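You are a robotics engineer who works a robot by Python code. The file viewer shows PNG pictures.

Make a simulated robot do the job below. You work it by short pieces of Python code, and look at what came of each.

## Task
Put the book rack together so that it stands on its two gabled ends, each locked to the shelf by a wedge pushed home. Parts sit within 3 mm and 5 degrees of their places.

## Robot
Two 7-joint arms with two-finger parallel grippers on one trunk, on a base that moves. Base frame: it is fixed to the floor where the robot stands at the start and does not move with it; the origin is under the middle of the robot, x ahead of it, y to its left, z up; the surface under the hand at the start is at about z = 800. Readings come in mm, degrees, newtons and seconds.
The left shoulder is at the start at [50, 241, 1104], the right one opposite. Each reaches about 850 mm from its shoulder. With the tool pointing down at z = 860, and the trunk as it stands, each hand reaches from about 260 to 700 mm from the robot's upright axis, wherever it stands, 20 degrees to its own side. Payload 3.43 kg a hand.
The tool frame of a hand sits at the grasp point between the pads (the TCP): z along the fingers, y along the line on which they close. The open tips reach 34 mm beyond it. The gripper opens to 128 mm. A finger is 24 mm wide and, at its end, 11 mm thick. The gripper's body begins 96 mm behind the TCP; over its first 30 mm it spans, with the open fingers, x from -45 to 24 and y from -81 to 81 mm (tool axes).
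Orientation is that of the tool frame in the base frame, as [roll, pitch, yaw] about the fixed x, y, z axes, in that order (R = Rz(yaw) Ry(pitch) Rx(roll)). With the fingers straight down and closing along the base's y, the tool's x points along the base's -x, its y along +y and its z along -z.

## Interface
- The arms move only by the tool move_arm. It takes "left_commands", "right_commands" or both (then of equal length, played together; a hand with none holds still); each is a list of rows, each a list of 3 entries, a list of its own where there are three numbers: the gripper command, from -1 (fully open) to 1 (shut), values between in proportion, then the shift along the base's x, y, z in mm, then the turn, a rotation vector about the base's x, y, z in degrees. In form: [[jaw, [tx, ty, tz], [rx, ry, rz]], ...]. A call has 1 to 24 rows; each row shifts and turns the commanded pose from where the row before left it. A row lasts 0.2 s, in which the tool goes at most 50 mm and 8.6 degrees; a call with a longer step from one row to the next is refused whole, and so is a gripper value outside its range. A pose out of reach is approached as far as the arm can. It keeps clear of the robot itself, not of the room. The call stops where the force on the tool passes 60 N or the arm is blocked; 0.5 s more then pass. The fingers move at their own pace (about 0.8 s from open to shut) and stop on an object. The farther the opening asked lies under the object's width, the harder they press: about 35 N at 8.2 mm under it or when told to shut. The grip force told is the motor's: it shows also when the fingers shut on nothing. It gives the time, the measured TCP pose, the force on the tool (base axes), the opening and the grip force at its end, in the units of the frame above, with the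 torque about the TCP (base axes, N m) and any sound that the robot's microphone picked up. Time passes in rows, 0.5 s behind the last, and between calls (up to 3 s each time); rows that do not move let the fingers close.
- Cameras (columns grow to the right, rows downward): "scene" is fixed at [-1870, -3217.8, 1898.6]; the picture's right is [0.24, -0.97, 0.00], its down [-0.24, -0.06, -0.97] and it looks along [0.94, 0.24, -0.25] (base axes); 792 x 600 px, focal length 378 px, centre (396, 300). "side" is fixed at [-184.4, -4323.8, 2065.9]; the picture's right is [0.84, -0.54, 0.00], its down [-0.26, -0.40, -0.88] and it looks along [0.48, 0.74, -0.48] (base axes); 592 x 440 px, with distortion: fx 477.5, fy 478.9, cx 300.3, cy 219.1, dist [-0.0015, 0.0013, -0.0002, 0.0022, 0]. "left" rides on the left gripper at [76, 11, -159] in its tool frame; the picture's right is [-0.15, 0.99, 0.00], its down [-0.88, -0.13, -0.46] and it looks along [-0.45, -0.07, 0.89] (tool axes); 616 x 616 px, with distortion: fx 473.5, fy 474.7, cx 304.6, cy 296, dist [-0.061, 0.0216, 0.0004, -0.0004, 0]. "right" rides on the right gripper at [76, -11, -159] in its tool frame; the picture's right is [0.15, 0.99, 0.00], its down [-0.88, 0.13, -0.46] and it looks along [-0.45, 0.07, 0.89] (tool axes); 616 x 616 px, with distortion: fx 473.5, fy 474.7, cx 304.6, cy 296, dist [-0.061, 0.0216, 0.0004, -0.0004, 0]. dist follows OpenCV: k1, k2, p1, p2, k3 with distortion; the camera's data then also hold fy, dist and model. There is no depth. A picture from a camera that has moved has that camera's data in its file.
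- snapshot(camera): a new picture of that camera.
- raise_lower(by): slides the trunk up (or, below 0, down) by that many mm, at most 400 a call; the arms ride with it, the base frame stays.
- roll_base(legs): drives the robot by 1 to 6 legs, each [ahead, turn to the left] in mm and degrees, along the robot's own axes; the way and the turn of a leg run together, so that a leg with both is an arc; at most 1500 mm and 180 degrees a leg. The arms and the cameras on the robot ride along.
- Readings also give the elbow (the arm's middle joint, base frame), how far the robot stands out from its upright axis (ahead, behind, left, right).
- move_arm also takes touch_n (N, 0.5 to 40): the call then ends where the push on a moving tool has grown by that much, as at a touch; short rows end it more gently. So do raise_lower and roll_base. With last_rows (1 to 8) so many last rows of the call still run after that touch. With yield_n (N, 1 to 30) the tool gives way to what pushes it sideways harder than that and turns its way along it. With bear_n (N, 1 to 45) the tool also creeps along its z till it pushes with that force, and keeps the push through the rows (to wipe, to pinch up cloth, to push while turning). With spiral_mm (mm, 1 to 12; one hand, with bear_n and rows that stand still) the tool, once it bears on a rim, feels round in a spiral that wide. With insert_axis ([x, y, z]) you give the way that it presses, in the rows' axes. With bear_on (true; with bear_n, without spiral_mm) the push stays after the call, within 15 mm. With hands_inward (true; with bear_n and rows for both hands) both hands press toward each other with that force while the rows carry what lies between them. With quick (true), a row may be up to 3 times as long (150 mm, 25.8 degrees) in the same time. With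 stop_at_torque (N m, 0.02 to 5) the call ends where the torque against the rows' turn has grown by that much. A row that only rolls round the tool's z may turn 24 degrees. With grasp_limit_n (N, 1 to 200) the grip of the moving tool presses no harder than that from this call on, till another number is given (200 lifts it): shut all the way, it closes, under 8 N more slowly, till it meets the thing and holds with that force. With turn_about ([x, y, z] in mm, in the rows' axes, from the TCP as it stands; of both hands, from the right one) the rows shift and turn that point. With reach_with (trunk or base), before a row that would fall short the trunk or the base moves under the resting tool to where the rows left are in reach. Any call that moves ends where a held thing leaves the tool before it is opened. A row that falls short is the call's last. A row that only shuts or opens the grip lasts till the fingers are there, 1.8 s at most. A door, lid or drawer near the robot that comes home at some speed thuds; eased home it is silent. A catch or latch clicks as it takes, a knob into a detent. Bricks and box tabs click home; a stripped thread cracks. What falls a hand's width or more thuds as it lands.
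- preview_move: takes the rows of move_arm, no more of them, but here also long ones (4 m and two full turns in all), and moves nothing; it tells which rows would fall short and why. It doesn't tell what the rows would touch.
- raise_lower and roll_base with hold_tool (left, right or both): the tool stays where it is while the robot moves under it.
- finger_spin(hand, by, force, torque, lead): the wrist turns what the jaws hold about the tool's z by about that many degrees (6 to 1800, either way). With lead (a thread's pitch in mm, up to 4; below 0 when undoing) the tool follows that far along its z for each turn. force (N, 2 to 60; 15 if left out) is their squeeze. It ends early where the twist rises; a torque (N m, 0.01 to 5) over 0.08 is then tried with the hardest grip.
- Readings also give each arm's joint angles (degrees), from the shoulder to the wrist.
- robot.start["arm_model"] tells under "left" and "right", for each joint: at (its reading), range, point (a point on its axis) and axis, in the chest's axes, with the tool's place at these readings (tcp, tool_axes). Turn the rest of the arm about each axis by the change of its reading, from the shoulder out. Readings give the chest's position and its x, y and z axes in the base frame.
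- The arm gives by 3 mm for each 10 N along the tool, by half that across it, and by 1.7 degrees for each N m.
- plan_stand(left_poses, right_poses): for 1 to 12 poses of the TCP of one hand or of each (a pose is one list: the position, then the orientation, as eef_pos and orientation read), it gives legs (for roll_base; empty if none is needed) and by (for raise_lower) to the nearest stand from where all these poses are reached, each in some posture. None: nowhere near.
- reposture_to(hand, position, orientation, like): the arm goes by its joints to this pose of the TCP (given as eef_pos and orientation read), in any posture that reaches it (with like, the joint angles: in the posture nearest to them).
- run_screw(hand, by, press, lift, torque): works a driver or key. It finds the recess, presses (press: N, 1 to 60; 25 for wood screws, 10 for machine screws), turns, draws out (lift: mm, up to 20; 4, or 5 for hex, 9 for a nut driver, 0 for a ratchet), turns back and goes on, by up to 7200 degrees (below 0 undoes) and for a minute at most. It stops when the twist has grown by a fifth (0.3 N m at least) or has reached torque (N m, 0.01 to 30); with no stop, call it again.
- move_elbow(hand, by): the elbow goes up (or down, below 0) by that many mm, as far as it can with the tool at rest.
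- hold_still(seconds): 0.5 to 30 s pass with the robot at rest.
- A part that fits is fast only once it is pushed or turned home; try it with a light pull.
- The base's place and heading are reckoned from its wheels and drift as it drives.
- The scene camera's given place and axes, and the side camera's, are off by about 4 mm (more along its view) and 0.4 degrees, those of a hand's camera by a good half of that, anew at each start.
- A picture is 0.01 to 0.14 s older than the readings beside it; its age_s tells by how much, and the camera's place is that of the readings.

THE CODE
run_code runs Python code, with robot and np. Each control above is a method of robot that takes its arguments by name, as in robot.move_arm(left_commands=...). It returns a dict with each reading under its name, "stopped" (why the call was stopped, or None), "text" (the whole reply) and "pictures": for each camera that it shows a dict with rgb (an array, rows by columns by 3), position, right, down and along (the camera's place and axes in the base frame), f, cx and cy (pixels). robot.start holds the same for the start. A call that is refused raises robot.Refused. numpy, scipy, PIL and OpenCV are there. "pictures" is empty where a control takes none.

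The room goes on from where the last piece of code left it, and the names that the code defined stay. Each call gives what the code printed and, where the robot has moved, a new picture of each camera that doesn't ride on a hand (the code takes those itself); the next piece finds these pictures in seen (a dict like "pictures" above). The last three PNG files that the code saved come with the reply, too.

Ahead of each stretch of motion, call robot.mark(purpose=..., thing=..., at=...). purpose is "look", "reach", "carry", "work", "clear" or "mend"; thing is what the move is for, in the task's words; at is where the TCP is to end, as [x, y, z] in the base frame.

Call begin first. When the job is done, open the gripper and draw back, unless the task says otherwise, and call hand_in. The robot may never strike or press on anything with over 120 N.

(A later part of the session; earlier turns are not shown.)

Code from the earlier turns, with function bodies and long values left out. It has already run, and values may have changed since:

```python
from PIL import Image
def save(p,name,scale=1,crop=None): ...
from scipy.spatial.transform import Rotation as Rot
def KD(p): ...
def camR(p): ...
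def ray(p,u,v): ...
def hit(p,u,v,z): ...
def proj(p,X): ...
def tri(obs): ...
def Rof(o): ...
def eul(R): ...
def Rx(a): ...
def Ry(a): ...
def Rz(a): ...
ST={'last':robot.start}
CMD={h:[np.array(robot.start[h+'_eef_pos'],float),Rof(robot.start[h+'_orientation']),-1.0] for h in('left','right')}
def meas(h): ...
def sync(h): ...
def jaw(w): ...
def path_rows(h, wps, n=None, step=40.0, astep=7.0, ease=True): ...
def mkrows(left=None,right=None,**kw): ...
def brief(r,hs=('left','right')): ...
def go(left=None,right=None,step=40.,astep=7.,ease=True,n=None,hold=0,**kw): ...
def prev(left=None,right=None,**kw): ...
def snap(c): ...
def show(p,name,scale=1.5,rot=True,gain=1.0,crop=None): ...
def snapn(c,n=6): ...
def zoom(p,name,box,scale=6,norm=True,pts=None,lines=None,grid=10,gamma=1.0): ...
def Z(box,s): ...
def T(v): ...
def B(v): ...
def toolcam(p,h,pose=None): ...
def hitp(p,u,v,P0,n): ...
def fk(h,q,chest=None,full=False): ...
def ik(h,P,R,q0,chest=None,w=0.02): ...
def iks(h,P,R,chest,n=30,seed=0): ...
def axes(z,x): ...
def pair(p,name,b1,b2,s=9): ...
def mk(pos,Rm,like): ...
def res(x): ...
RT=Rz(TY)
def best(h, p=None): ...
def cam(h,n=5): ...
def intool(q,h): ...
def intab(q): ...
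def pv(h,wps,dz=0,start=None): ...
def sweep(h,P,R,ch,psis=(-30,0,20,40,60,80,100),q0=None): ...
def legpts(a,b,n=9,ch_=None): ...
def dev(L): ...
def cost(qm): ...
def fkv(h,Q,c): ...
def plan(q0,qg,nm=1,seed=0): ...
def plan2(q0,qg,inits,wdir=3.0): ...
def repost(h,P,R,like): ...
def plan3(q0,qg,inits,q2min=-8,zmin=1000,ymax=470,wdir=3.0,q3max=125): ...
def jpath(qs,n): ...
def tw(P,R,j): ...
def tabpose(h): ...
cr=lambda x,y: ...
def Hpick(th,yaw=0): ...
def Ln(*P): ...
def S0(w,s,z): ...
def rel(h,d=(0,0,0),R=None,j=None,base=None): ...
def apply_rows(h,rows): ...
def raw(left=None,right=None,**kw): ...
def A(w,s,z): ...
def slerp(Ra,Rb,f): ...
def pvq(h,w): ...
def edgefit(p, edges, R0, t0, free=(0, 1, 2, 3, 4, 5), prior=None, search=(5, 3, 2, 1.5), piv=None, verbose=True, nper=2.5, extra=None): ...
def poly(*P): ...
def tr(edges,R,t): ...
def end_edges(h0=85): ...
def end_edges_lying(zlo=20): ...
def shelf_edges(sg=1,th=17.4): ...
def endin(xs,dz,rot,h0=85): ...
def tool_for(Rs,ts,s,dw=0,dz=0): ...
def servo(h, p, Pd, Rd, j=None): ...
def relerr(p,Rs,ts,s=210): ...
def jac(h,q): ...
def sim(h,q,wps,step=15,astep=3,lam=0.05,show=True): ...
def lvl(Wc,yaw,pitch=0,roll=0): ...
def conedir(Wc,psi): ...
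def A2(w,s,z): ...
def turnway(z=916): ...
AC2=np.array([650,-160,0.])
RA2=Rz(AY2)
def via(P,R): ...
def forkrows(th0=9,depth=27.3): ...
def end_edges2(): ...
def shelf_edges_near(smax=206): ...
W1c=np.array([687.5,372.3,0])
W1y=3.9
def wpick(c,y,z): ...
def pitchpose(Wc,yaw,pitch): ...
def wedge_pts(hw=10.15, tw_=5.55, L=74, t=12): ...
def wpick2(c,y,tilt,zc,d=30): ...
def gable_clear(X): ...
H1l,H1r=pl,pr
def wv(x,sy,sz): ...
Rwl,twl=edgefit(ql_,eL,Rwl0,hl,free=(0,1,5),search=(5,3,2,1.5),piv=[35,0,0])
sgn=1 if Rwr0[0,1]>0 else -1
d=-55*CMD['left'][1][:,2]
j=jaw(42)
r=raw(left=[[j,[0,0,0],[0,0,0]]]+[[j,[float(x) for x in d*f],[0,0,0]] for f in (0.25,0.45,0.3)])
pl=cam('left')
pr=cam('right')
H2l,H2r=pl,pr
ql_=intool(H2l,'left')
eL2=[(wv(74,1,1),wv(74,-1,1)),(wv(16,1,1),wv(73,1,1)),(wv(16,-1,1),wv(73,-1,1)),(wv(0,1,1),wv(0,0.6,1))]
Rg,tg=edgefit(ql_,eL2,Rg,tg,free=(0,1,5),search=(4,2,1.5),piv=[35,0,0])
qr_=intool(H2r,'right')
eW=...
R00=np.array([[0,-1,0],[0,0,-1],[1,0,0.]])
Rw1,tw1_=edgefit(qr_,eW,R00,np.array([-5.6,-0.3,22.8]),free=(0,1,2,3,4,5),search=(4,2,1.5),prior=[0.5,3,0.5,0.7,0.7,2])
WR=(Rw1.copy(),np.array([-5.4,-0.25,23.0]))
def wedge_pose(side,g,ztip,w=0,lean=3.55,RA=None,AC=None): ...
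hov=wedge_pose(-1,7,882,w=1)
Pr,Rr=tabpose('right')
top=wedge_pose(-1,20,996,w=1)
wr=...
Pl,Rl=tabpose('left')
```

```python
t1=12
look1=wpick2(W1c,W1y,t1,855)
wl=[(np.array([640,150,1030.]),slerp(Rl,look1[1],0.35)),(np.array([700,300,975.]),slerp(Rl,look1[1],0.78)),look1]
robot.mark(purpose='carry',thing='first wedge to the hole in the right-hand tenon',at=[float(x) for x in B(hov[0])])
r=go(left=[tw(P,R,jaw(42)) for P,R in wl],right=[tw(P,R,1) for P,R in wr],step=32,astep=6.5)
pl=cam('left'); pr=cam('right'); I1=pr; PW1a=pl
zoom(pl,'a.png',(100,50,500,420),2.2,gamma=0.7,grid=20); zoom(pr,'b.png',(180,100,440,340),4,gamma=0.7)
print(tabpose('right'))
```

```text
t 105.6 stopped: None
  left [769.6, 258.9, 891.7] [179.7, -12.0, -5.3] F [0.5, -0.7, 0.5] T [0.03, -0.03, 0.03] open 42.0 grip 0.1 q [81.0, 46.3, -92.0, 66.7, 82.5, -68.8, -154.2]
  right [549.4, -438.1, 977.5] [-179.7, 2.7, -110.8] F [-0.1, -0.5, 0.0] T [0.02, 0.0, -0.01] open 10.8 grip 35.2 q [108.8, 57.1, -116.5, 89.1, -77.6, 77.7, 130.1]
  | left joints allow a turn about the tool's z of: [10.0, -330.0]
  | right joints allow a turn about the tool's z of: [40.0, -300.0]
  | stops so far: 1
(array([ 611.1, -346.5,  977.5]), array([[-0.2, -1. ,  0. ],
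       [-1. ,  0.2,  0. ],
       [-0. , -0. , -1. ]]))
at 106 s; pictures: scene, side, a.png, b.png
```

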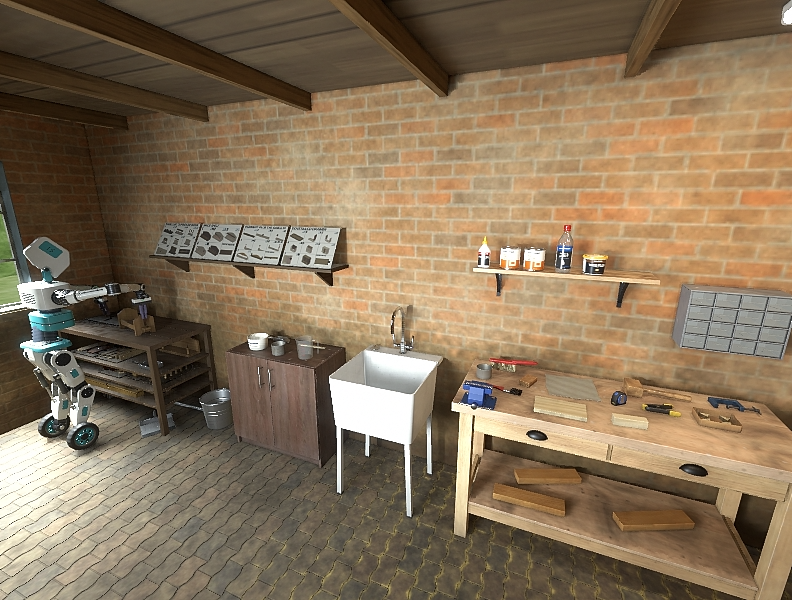

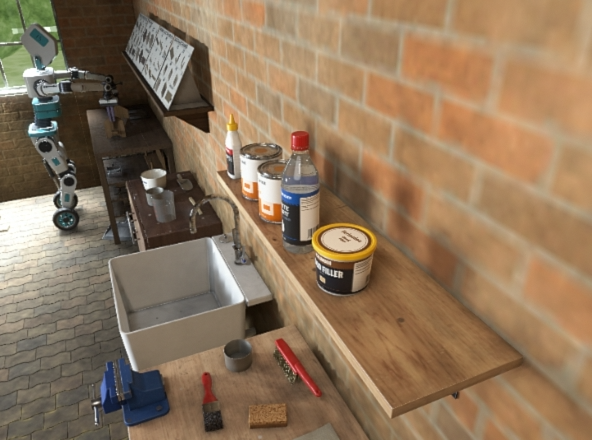

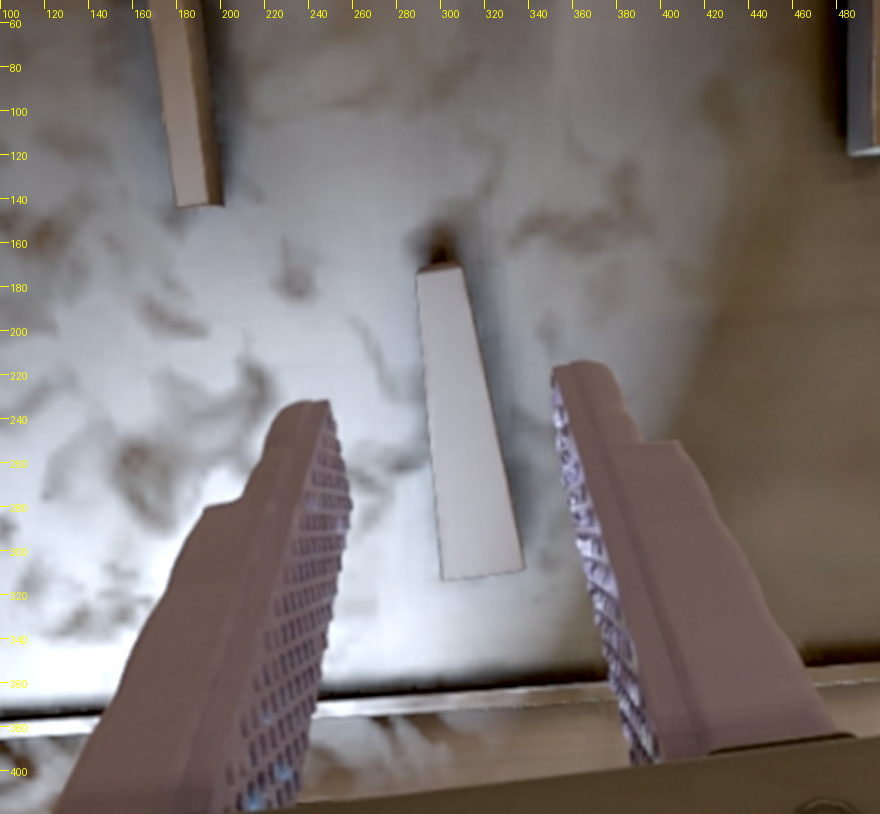

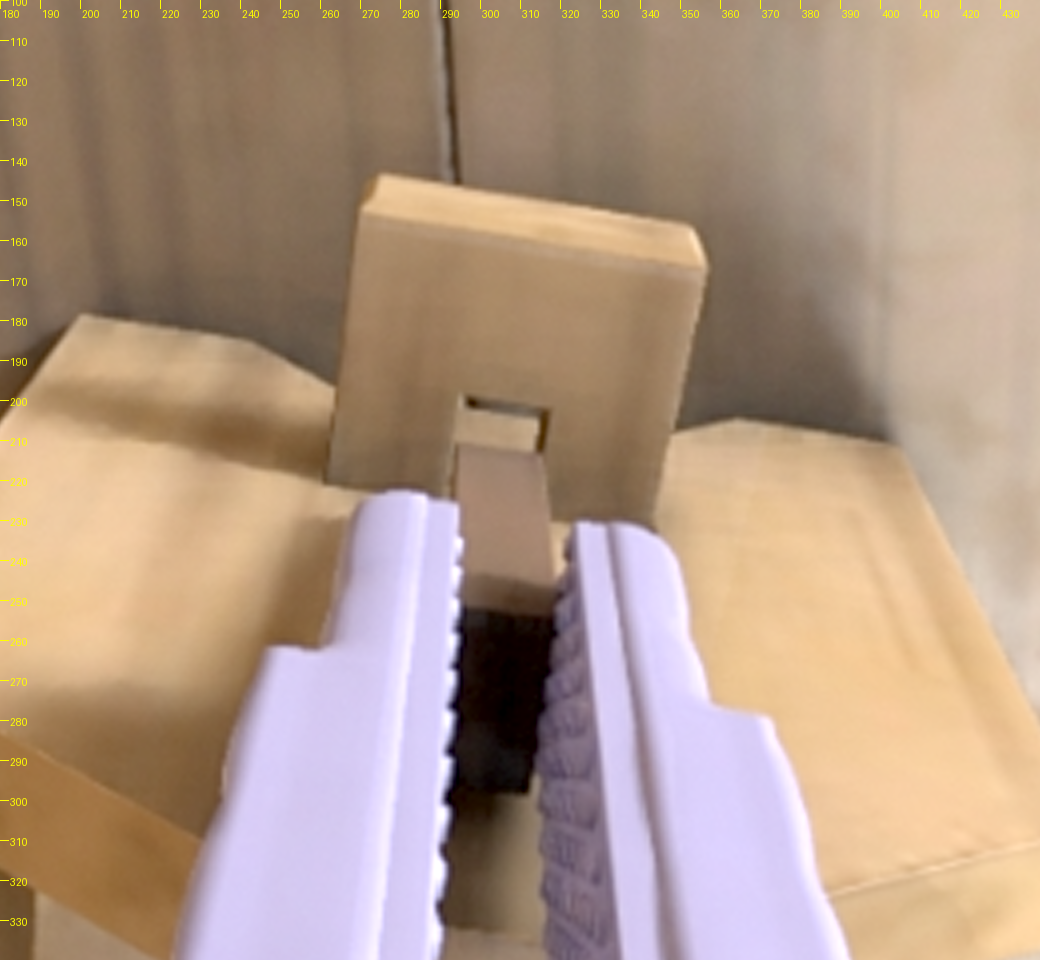

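```python
def tenon_edges(side):
    s=side; z=864
    E=[([-25,s*210,z],[25,s*210,z]),([25,s*210,z],[25,s*170,z]),([-25,s*210,z],[-25,s*170,z]),
       ([-6.4,s*186,z],[6.4,s*186,z])]
    return [(np.array(a,float),np.array(b,float)) for a,b in E]
q=intab(I1); E=tenon_edges(-1)
Rt_,tt_=edgefit(q,E[:3],RA2,AC2+RA2@[1,-1,0],free=(0,1,2,5),search=(7,4,2,1.5),piv=[0,-186,864],prior=[4,4,1.5,2,2,2])
print(RA2.T@(Rt_@[0,-186,864]+tt_-AC2))
def inrack(X): return Rt_.T@(X-tt_)
hl_=poly([-6.4,-168,864],[-6.4,-186,864],[6.4,-186,864],[6.4,-168,864])+poly([-25,-168,864],[25,-168,864])
zoom(q,'a.png',(255,135,365,245),9,lines=tr(E[:3]+hl_,Rt_,tt_),gamma=0.9)
zoom(q,'b.png',(280,188,330,228),20,gamma=1.2,grid=5)
Pw=T(I1['tcp']); Rw_=RT.T@I1['R']
Rw1,tw1_=edgefit(intool(I1,'right'),eW,WR[0],WR[1],free=(1,2,4,5),search=(3,2,1.5),prior=[0.5,3,0.5,0.7,0.7,2])
for sy in(1,-1):
    for sz in (1,-1): print('tip corner',inrack(Pw+Rw_@(tw1_+Rw1@wv(74,sy,sz))))
with np.printoptions(precision=3): print('wedge axes in rack',Rt_.T@Rw_@Rw1)
```

```text
fit [-0.76  0.6  -2.27 -0.58] +- [0.11 0.25 0.94 0.4 ] edge res [-0.03  0.21  0.01]
[   0.2 -186.4  861.7]
 fit [ 0.25 -1.08 -0.53 -0.2 ] +- [0.09 0.39 0.4  0.12] edge res [ 0.27 -0.68  0.08 -0.14  0.4 ]
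tip corner [   6.4 -174.1  883.2]
tip corner [  -5.6 -174.3  883.1]
tip corner [   6.5 -185.2  882.6]
tip corner [  -5.5 -185.4  882.5]
wedge axes in rack [[ 0.009 -0.012  1.   ]
 [ 0.056  0.998  0.011]
 [-0.998  0.056  0.01 ]]
at 106 s; pictures: a.png, b.png
```

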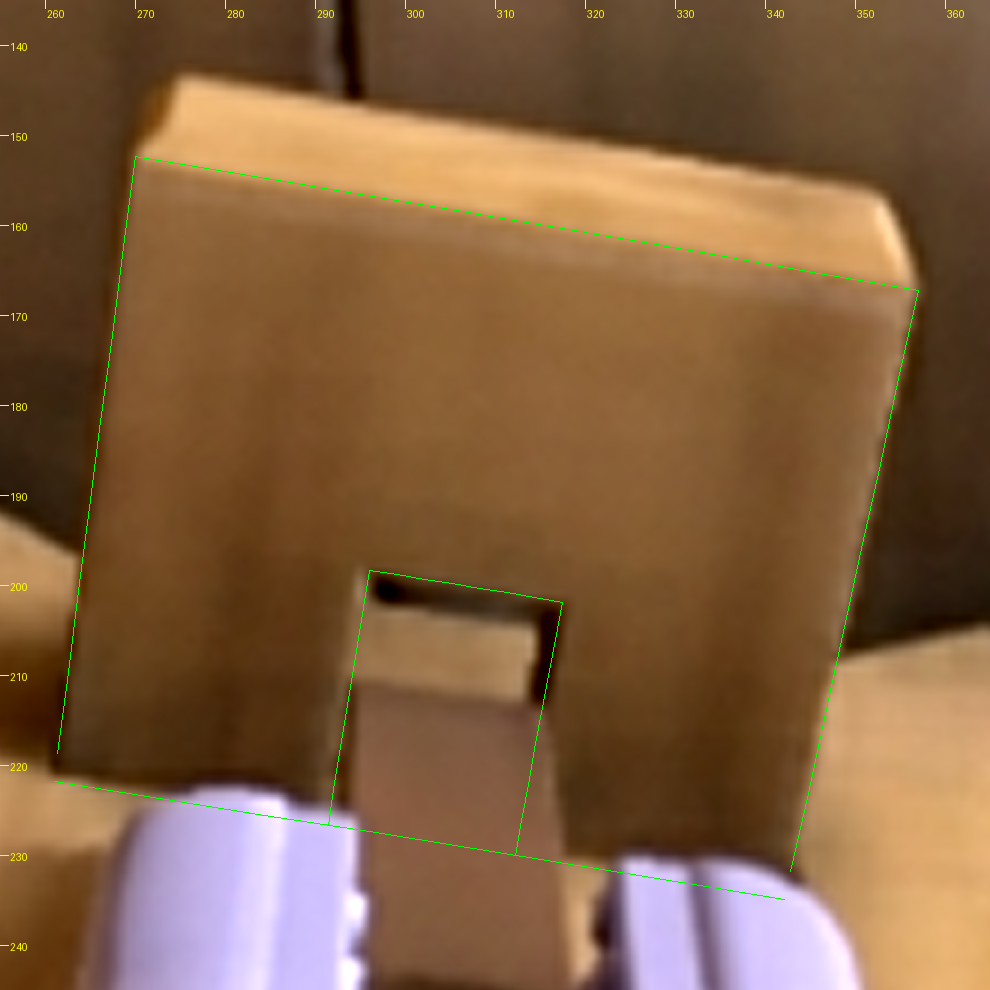

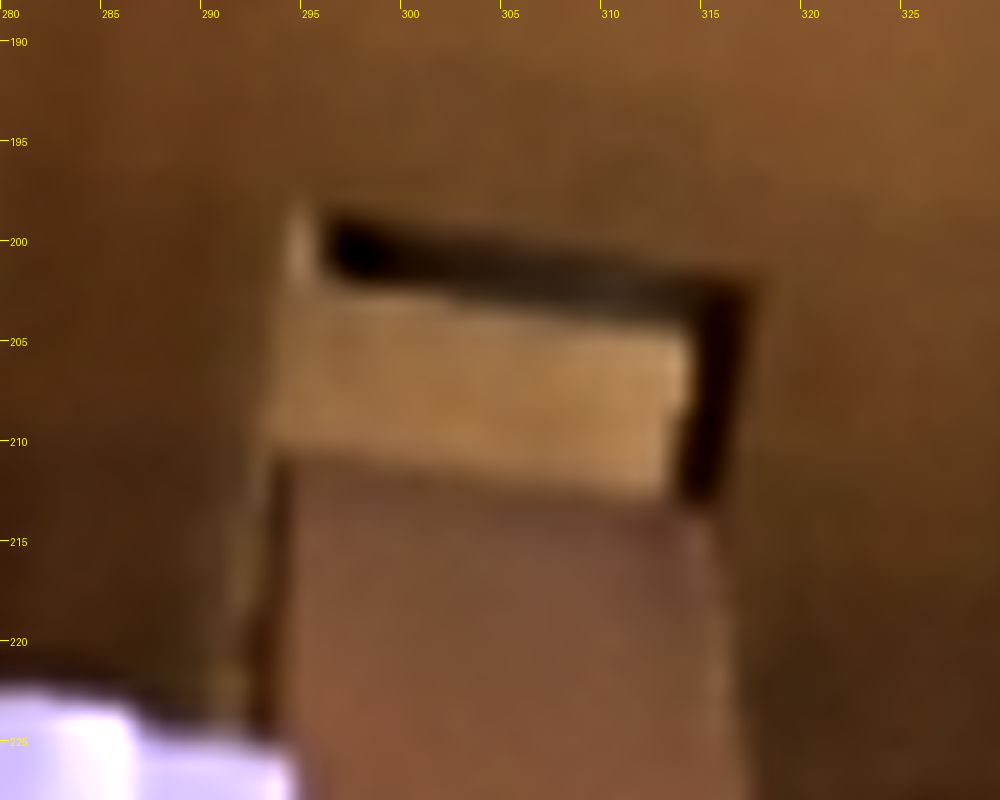

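```python
WR=(Rw1.copy(),tw1_.copy())
def locate(p,side,Rg,tg,zp=1.5,search=(5,3,2,1.5)):
    q=intab(p); E=tenon_edges(side)
    Rt,tt=edgefit(q,E[:3],Rg,tg,free=(0,1,2,5),search=search,piv=[0,side*186,864],prior=[4,4,zp,2,2,1])
    Rw,tw_=edgefit(intool(p,'right'),eW,WR[0],WR[1],free=(1,2,4,5),search=(3,2,1.5),prior=[0.5,3,0.5,0.7,0.7,2],verbose=False)
    Pw=T(p['tcp']); R=RT.T@p['R']
    c=np.array([Rt.T@(Pw+R@(tw_+Rw@wv(74,sy,sz))-tt) for sy in(1,-1) for sz in(1,-1)])
    with np.printoptions(precision=2): print(' tip centre',c.mean(0),'s range',c[:,1].min().round(2),c[:,1].max().round(2),'axis',(Rt.T@R@Rw[:,0]*57.3),'yaw',(Rt.T@R@Rw[:,1])[0]*57.3)
    return Rt,tt,Rw,tw_
Pd,Rd=wedge_pose(-1,3.0,868,w=0.2,RA=Rt_,AC=tt_)
r=go(right=[servo('right',I1,Pd,Rd)],n=3)
pr=cam('right'); I2=pr
Rt2,tt2,Rw2,tw2_=locate(I2,-1,Rt_,tt_)
q=intab(I2)
zoom(q,'a.png',(250,135,365,245),9,lines=tr(E[:3]+hl_,Rt2,tt2),gamma=0.9)
zoom(q,'b.png',(280,188,330,228),20,gamma=1.0,grid=5)
```

```text
t 106.6 stopped: None
  right [548.8, -435.5, 962.6] [-179.9, 3.3, -111.3] F [-1.0, 0.9, 0.0] T [-0.03, 0.0, -0.01] open 10.8 grip 34.9 q [106.8, 57.2, -115.4, 89.0, -78.1, 76.9, 130.7]
  | right joints allow a turn about the tool's z of: [40.0, -300.0]
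  | stops so far: 1
 fit [-0.59  0.98  0.65 -0.18] +- [0.1  0.22 0.77 0.37] edge res [-0.02  0.07  0.1 ]
 tip centre [  -0.08 -176.84  868.14] s range -182.41 -171.27 axis [  0.97   3.79 -57.17] yaw -0.34711343526592536
at 107 s; pictures: scene, side, a.png, b.png
```

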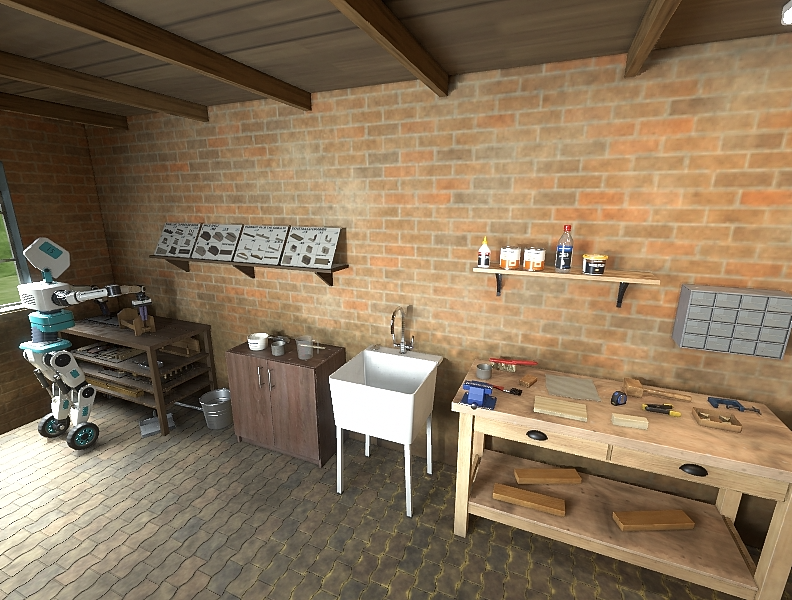

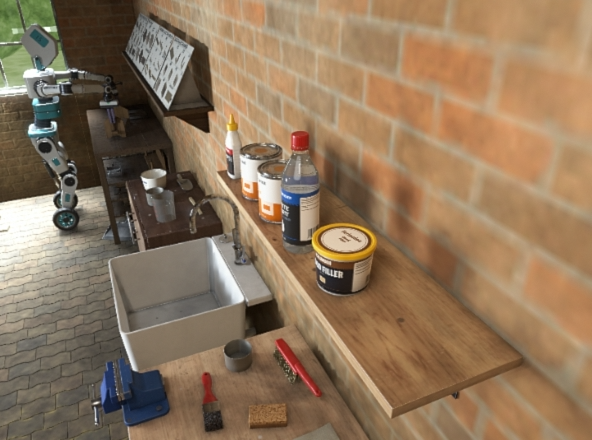

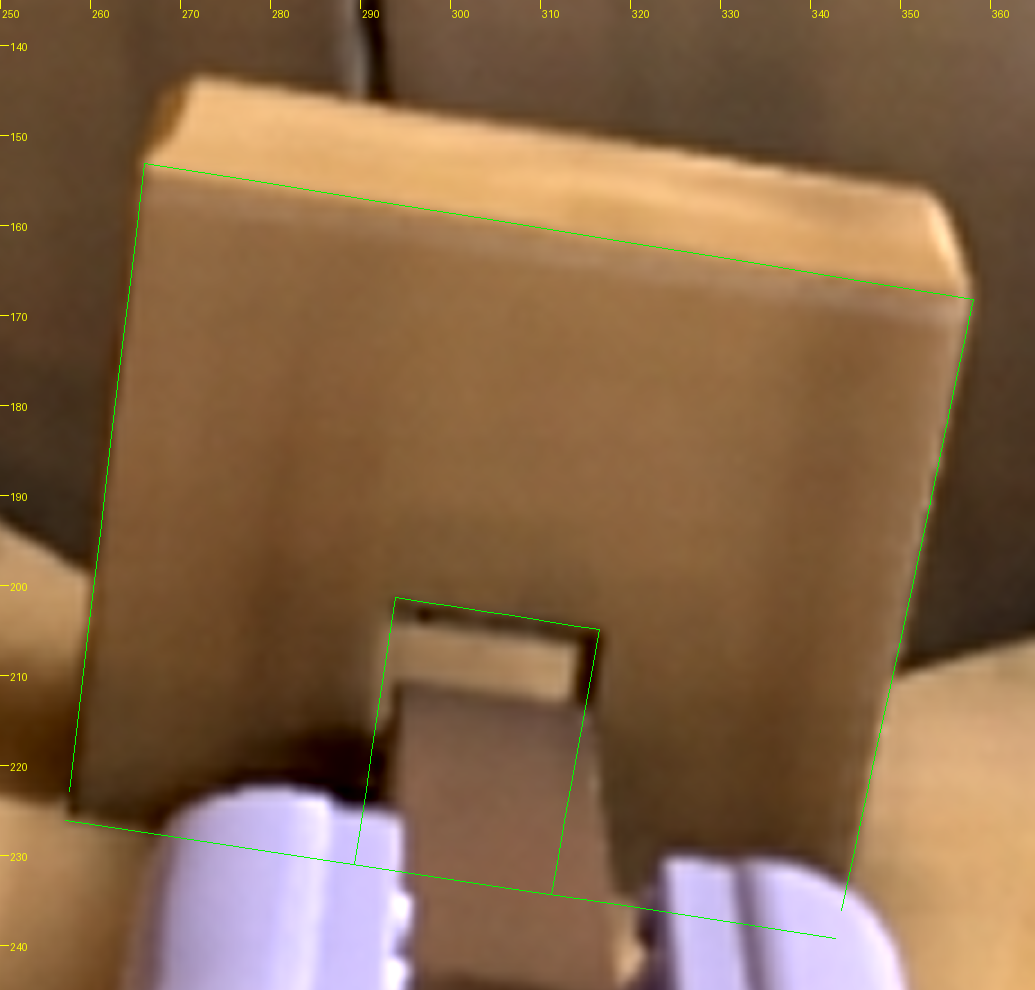

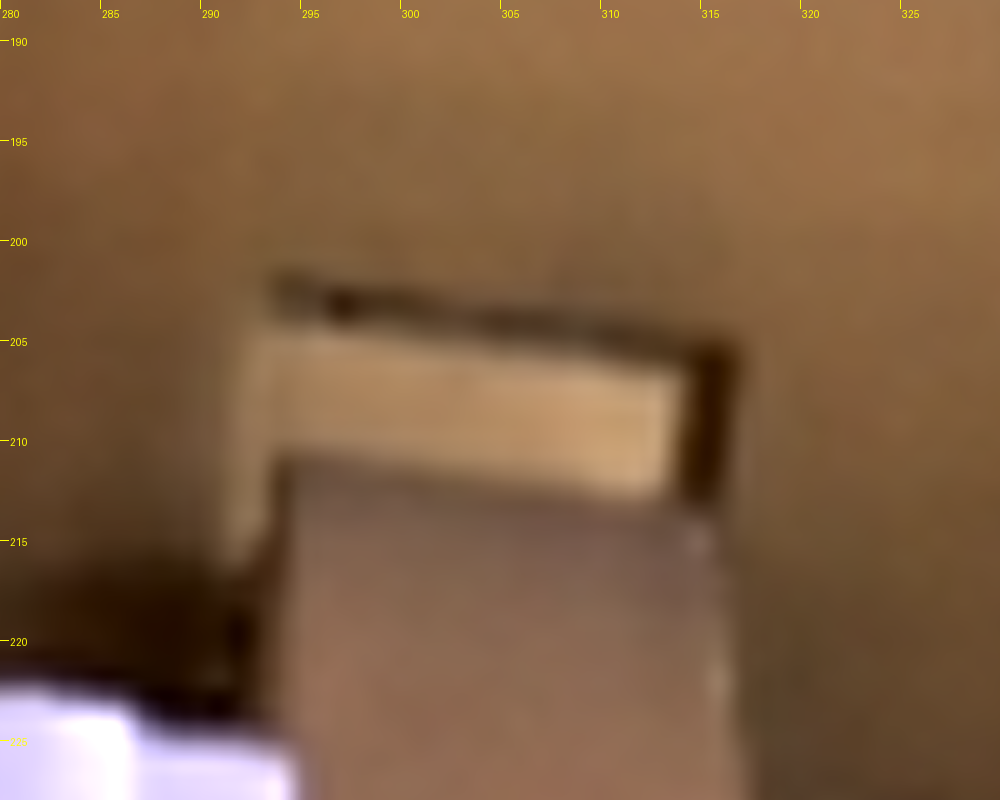

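```python
Rw2=Rot.from_rotvec([0,0,0]).as_matrix()@Rw2
def dpath(h,pts,RA):
    out=[];P=CMD[h][0].copy()
    for d in pts:
        out.append((CMD[h][0]+B(RA@np.array(d,float)),CMD[h][1],CMD[h][2]))
    return out
robot.mark(purpose='work',thing='first wedge into the right-hand tenon, pushed home',at=[float(x) for x in CMD['right'][0]+[0,0,-60]])
z0=CMD['right'][0][2]; C0=CMD['right'][0].copy()
r=go(right=dpath('right',[(0.3,0,-2),(0.3,0.6,-18),(0.3,1.9,-38),(0.3,2.8,-52),(0.3,3.0,-60)],Rt2),step=6,ease=False,touch_n=6)
pr=cam('right'); I3=pr
Rt3,tt3,Rw3,tw3_=locate(I3,-1,Rt2,tt2)
q=intab(I3)
zoom(q,'a.png',(230,125,390,285),6,lines=tr(E[:3]+hl_,Rt3,tt3),gamma=0.8)
print('F rack',RA2.T@T(np.array(r['right_force'])))
```

```text
t 109.5 stopped: stopped in row 11 (right hand): the force on the tool changed by as much as was asked; the commanded pose now lies on the row's line, as far along as the tool got
  right [551.4, -433.8, 912.2] [179.6, 3.1, -111.4] F [0.9, 0.3, -1.1] T [0.04, -0.03, 0.03] open 10.8 grip 35.1 q [100.7, 55.8, -116.2, 87.4, -80.1, 71.3, 130.6]
  | right joints allow a turn about the tool's z of: [40.0, -300.0]
  | stops so far: 1
  | stopped in row 11 (right hand): the force on the tool changed by as much as was asked; the commanded pose now lies on the row's line, as far along as the tool got
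 fit [ 0.42 -1.13  0.02  0.21] +- [0.09 0.19 0.55 0.32] edge res [0.04 0.12 0.09]
 tip centre [  -0.53 -172.27  817.84] s range -177.82 -166.73 axis [ -0.48   5.11 -57.07] yaw -0.10625356468228164
F rack [ 0.7  0.6 -1.1]
at 109 s; pictures: scene, side, a.png
```

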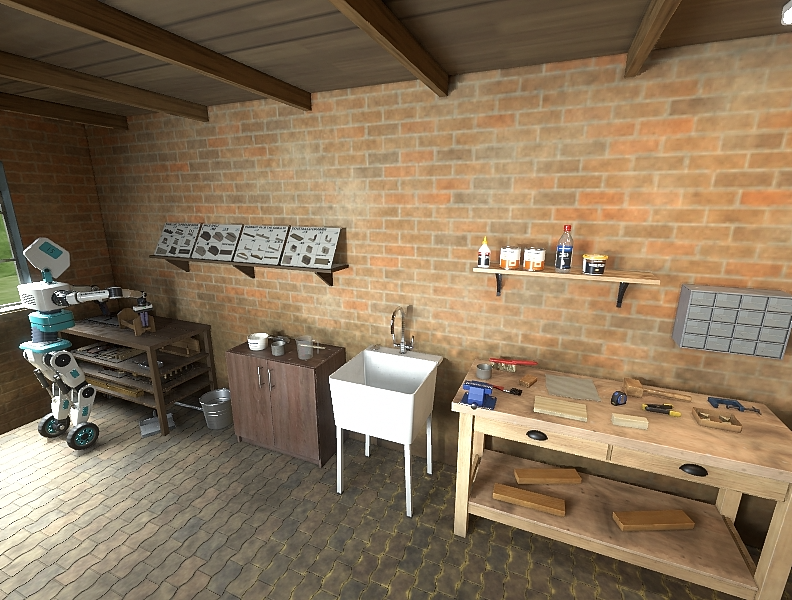

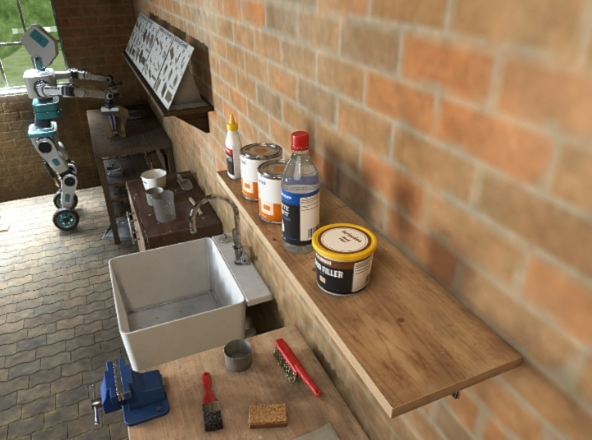

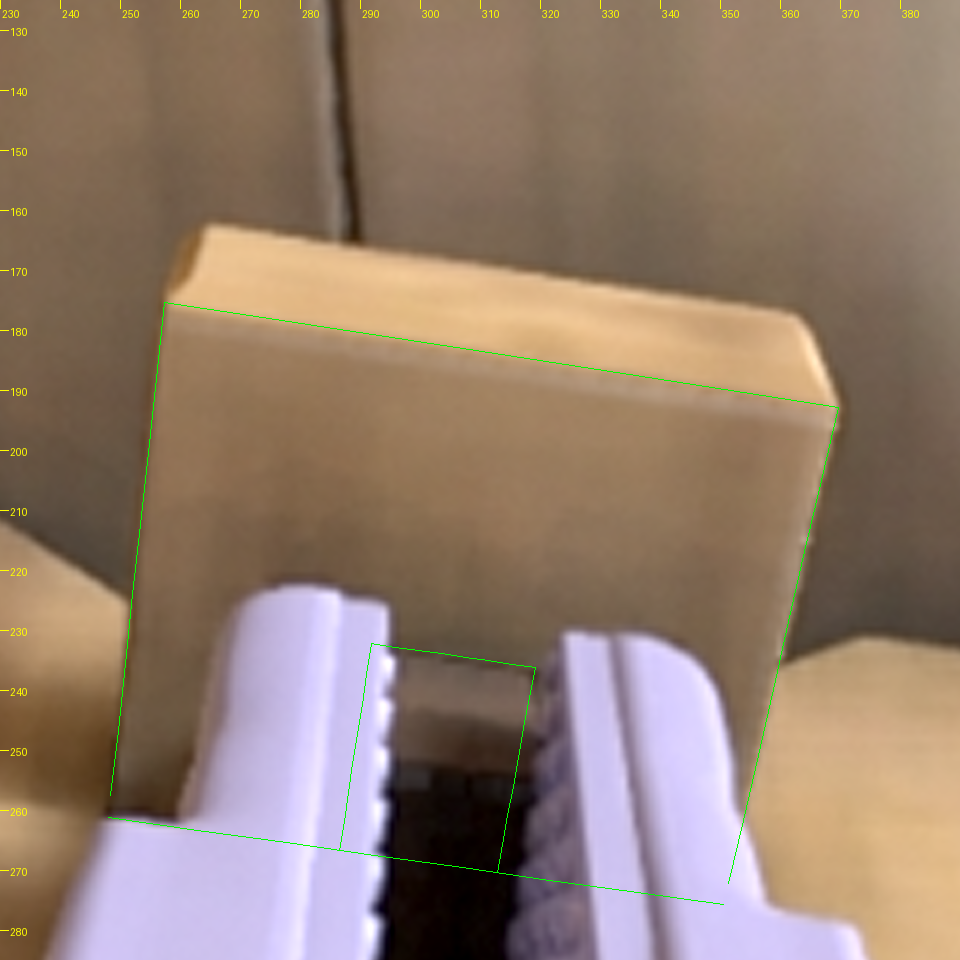

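```python
r=robot.move_arm(right_commands=[[1,[0,0,0],[0,0,0]]]*4,bear_n=30); ST['last']=r
print(r['text'])
pr=cam('right'); I4=pr
Rt4,tt4,Rw4,tw4_=locate(I4,-1,Rt3,tt3,search=(7,4,2,1.5))
q=intab(I4)
zoom(q,'a.png',(230,145,390,315),6,lines=tr(E[:3],Rt4,tt4),gamma=0.7)
zoom(I3,'b.png',(230,145,390,315),6,gamma=0.7)
```

```text
t: 110.7
left_eef_pos: [768.3, 259.6, 890.9]
left_orientation: [179.8, -12.1, -5.2]
left_force: [-0.6, 0.0, 0.3]
left_mean force: [0.07, 0.01, -0.03]
left_wrist_torque: [-0.02, 0.0, 0.02]
left_opening: 42.0
left_finger_force: 0.1
left_joint angles: [80.9, 46.5, -90.9, 67.1, 81.9, -69.7, -154.0]
left_elbow: [455.8, 394.4, 1170.8]
right_eef_pos: [551.2, -433.6, 909.3]
right_orientation: [179.8, 3.1, -111.3]
right_force: [-5.6, -7.6, 25.1]
right_mean force: [-4.07, -4.45, 18.31]
right_wrist_torque: [0.11, 0.15, 0.05]
right_opening: 10.8
right_finger_force: 35.2
right_joint angles: [99.9, 55.6, -115.9, 86.9, -80.5, 70.7, 130.5]
right_elbow: [275.1, -526.7, 1232.0]
right joints allow a turn about the tool's z of: [40.0, -300.0]
trunk travel left (down, up): [-378.0, 23.0]
robot x, y, heading: [112.0, -10.3, -8.9]
stands out: [667.0, 280.0, 512.0, 554.0]
chest position: [109.9, -8.3, 1206.5]
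chest axes: [[0.9877, -0.1565, 0.0027], [0.1565, 0.9877, -0.0007], [-0.0025, 0.0011, 1.0]]
stops so far: 1
 fit [ 0.37 -0.17 -0.73 -0.06] +- [0.08 0.19 0.54 0.31] edge res [0.   0.12 0.06]
 tip centre [   0.56 -174.54  815.02] s range -180.1 -168.98 axis [  0.14   3.25 -57.21] yaw -0.16230819268957197
at 111 s; pictures: scene, side, a.png, b.png
```

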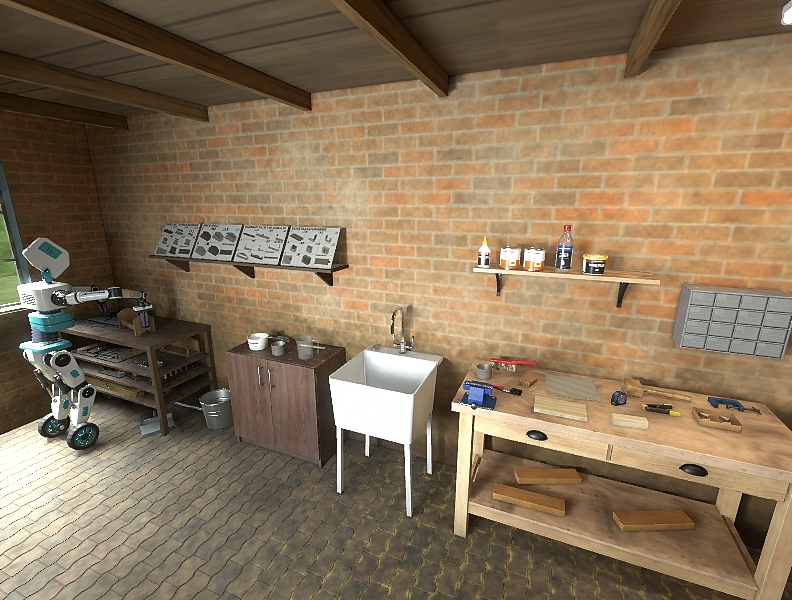

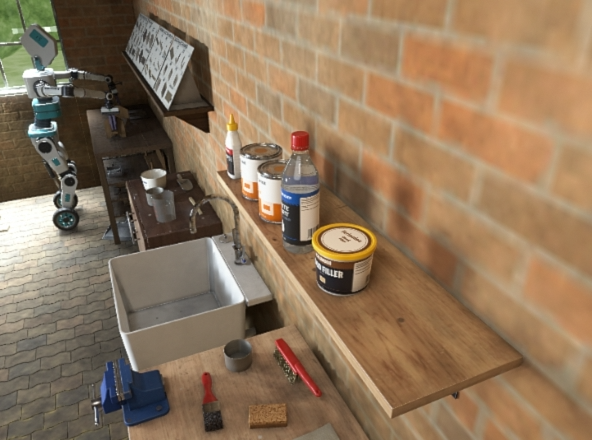

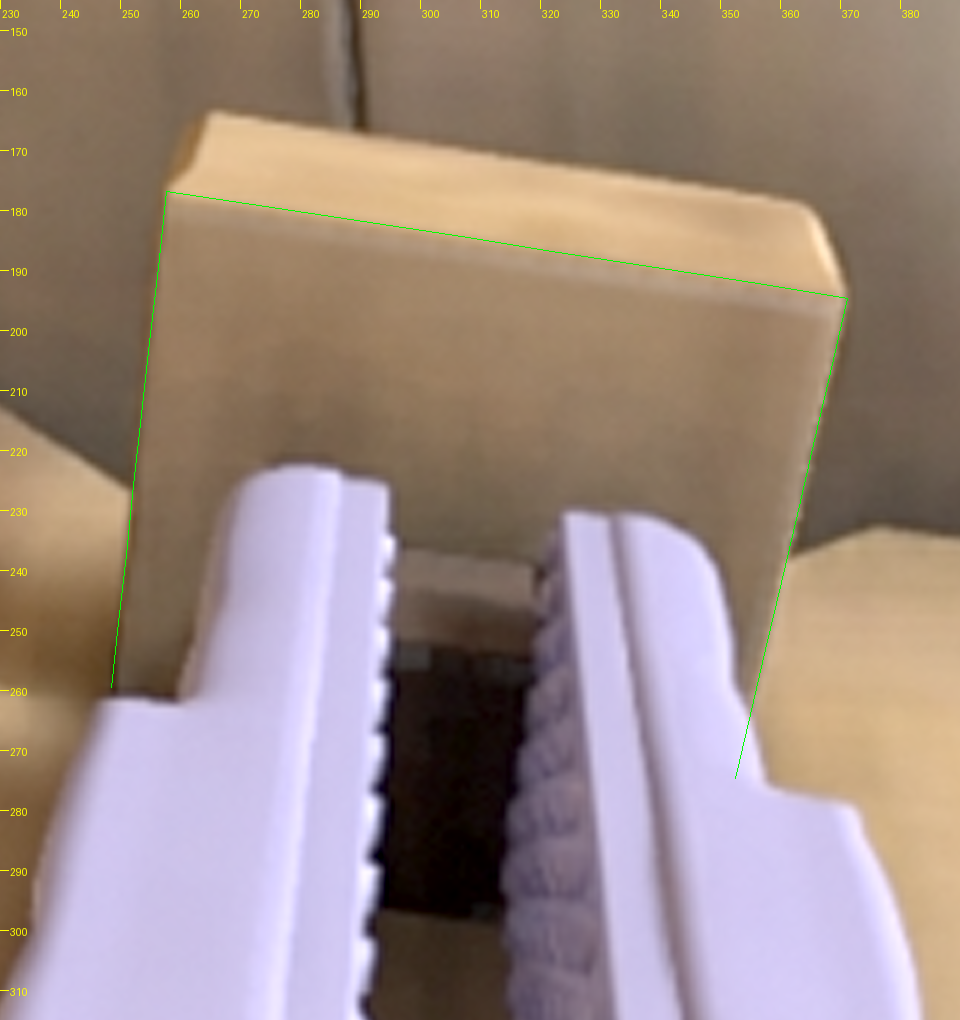

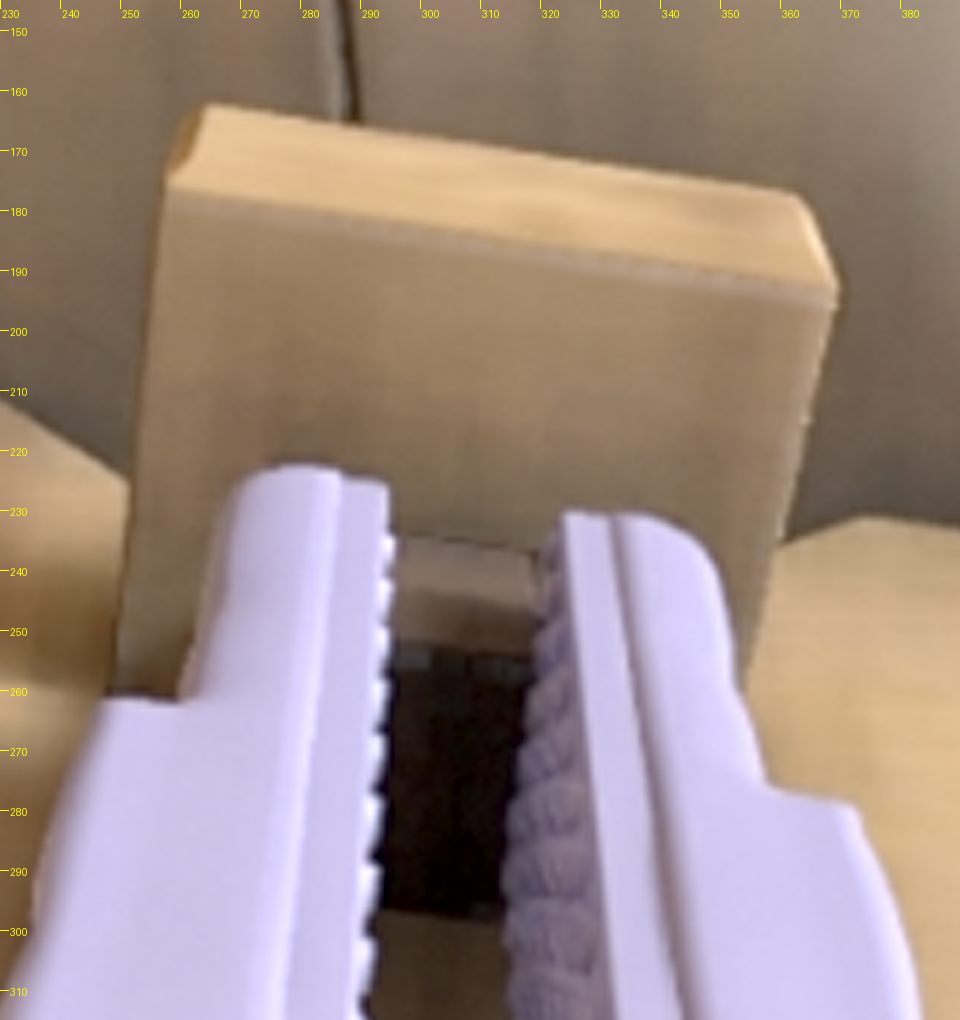

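```python
r=robot.move_arm(right_commands=[[1,[0,0,0],[0,0,0]]]*6,bear_n=40); ST['last']=r
brief(r,('right',)); print(r['right_mean force'],r['chest position'])
pr=cam('right'); I5=pr
Rt5,tt5,Rw5,tw5_=locate(I5,-1,Rt4,tt4,search=(7,4,2,1.5))
def tenon_in_tool(p,Rt,tt,side):
    return (RT.T@p['R']).T@(Rt@[0,side*186,864]+tt-T(p['tcp']))
for p_,R_,t_ in((I3,Rt3,tt3),(I4,Rt4,tt4),(I5,Rt5,tt5)): print(tenon_in_tool(p_,R_,t_,-1))
zoom(I5,'a.png',(230,145,390,315),6,gamma=0.7)
```

```text
t 112.3 stopped: None
  right [551.2, -433.6, 902.0] [179.9, 3.1, -111.4] F [-8.0, -6.8, 33.3] T [0.08, 0.31, 0.07] open 10.9 grip 34.7 q [98.8, 55.0, -116.0, 86.2, -80.7, 69.9, 130.5]
  | right joints allow a turn about the tool's z of: [40.0, -300.0]
  | stops so far: 1
[-7.87, -7.01, 33.07] [109.2, -7.9, 1205.5]
 fit [ 0.02 -1.01 -0.18 -0.1 ] +- [0.08 0.18 0.5  0.31] edge res [-0.05  0.08  0.08]
 tip centre [  -0.61 -173.58  807.76] s range -179.15 -168.01 axis [  0.03   2.18 -57.26] yaw -0.23978033361256612
[ 2.9  0.1 50.1]
[ 2.9  0.4 47.4]
[ 4.   0.7 40.2]
at 112 s; pictures: scene, side, a.png
```

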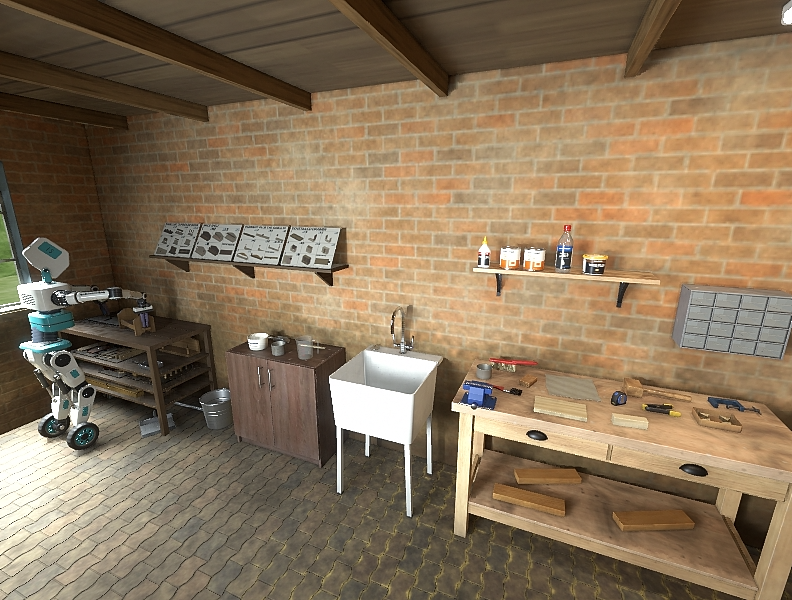

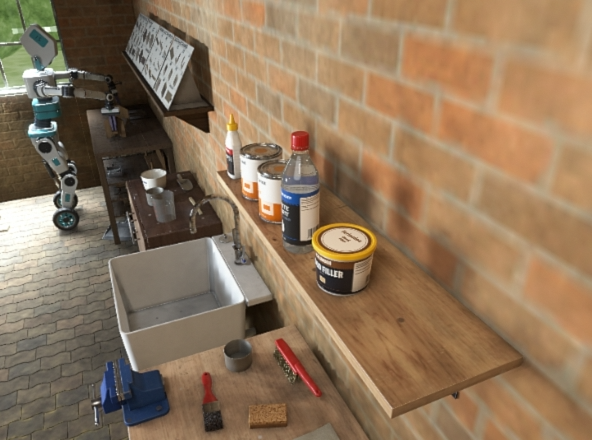

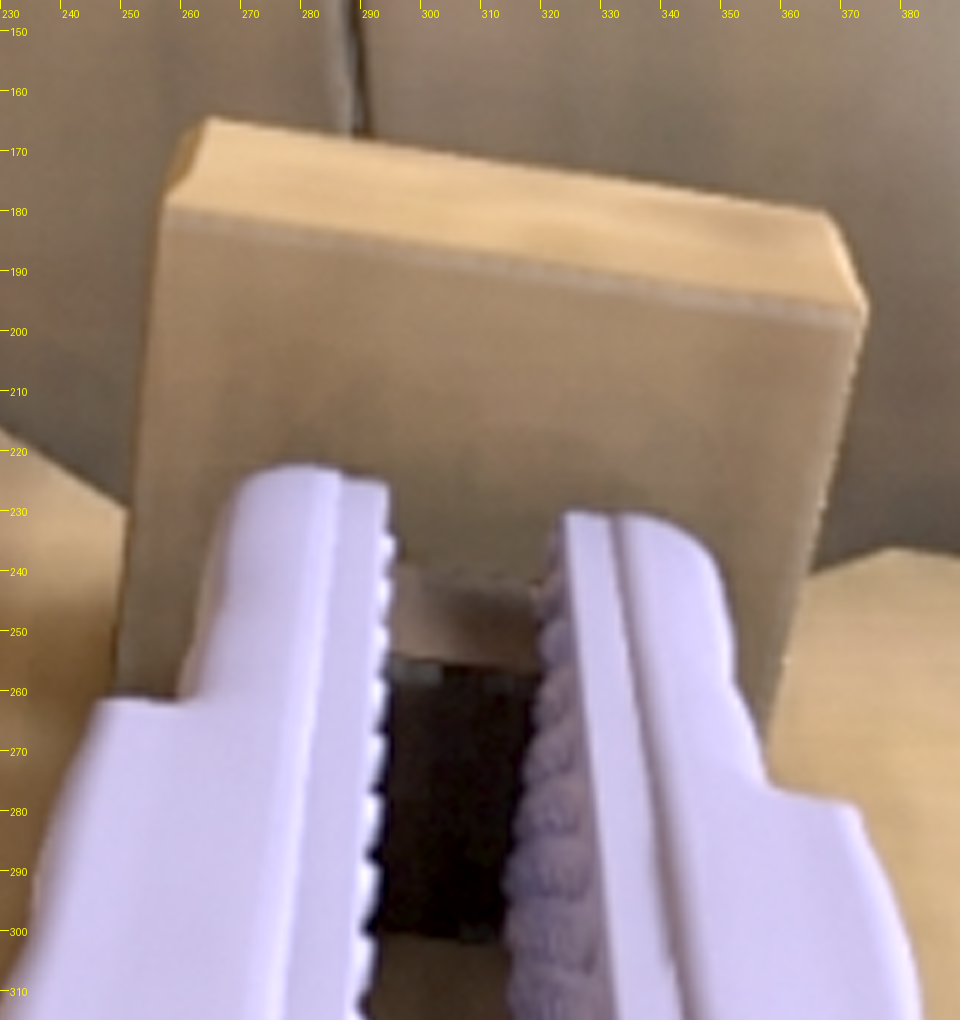

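```python
from scipy.ndimage import map_coordinates
def vprof(p,u0,u1,v0,v1,slope=0.145):
    img=np.asarray(p['rgb']).astype(float); vs=np.arange(v0,v1,0.25); out=0
    us=np.arange(u0,u1+1)
    for u in us: out=out+np.stack([map_coordinates(img[:,:,c],[vs+slope*(u-306),np.full_like(vs,u)],order=3) for c in range(3)],1)
    return vs,out/len(us)
import matplotlib; 
try:
    matplotlib.use('Agg'); import matplotlib.pyplot as plt
    fig,ax=plt.subplots(3,1,figsize=(11,9))
    for a_,p_ in zip(ax,(I3,I4,I5)):
        vs,o=vprof(p_,298,315,228,264)
        for c,col in enumerate('rgb'): a_.plot(vs,o[:,c],col)
        a_.set_xticks(range(228,264,1)); a_.grid(); a_.tick_params(labelsize=7)
    plt.tight_layout(); plt.savefig('a.png')
except Exception as e: print(e)
```

```text
Traceback (most recent call last):
  File "code100", line 7, in <module>
    import matplotlib;
    ^^^^^^^^^^^^^^^^^
ModuleNotFoundError: No module named 'matplotlib'
at 112 s; pictures: none, as the robot has not moved
```

```python
from scipy.signal import find_peaks
def vedges(p,v0,v1,u0=298,u1=315,slope=0.145,th=1.0):
    vs,o=vprof(p,u0,u1,v0,v1,slope); g=np.linalg.norm(o[4:]-o[:-4],axis=1); v=vs[2:-2]
    pk,_=find_peaks(g,height=th,distance=5); res=[]
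    for i in pk:
        if 1<=i<len(g)-1: d=0.5*(g[i-1]-g[i+1])/(g[i-1]-2*g[i]+g[i+1]); res.append((round(v[i]+0.25*d,2),round(g[i],1)))
    return res
for p_ in (I3,I4,I5):
    print([ (float(a),float(b)) for a,b in vedges(p_,228,262)],[(float(a),float(b)) for a,b in vedges(p_,290,306,296,310)])
ims=[]
for i,p_ in enumerate((I3,I4,I5)):
    zoom(p_,f't{i}.png',(288,226,326,266),10,gamma=1.0,norm=70,grid=5); ims.append(np.asarray(Image.open(f't{i}.png')))
Image.fromarray(np.hstack(ims)).save('a.png')
```

```text
[(230.82, 2.6), (234.18, 6.0), (235.64, 12.8), (237.76, 2.1), (239.56, 2.7), (244.09, 12.1), (252.57, 9.8), (257.41, 4.1)] [(298.36, 10.1)]
[(231.33, 2.1), (233.21, 1.5), (235.67, 2.6), (237.56, 13.3), (240.74, 1.2), (244.0, 11.6), (247.23, 3.0), (252.54, 9.3), (257.42, 4.0)] [(298.36, 10.4)]
[(230.2, 1.5), (239.18, 1.0), (240.45, 2.3), (242.9, 5.7), (245.35, 1.6), (250.08, 2.2), (253.34, 1.7), (255.21, 18.7), (256.78, 2.4), (259.42, 4.2)] [(302.04, 8.6)]
at 112 s; pictures: t1.png, t2.png, a.png
```

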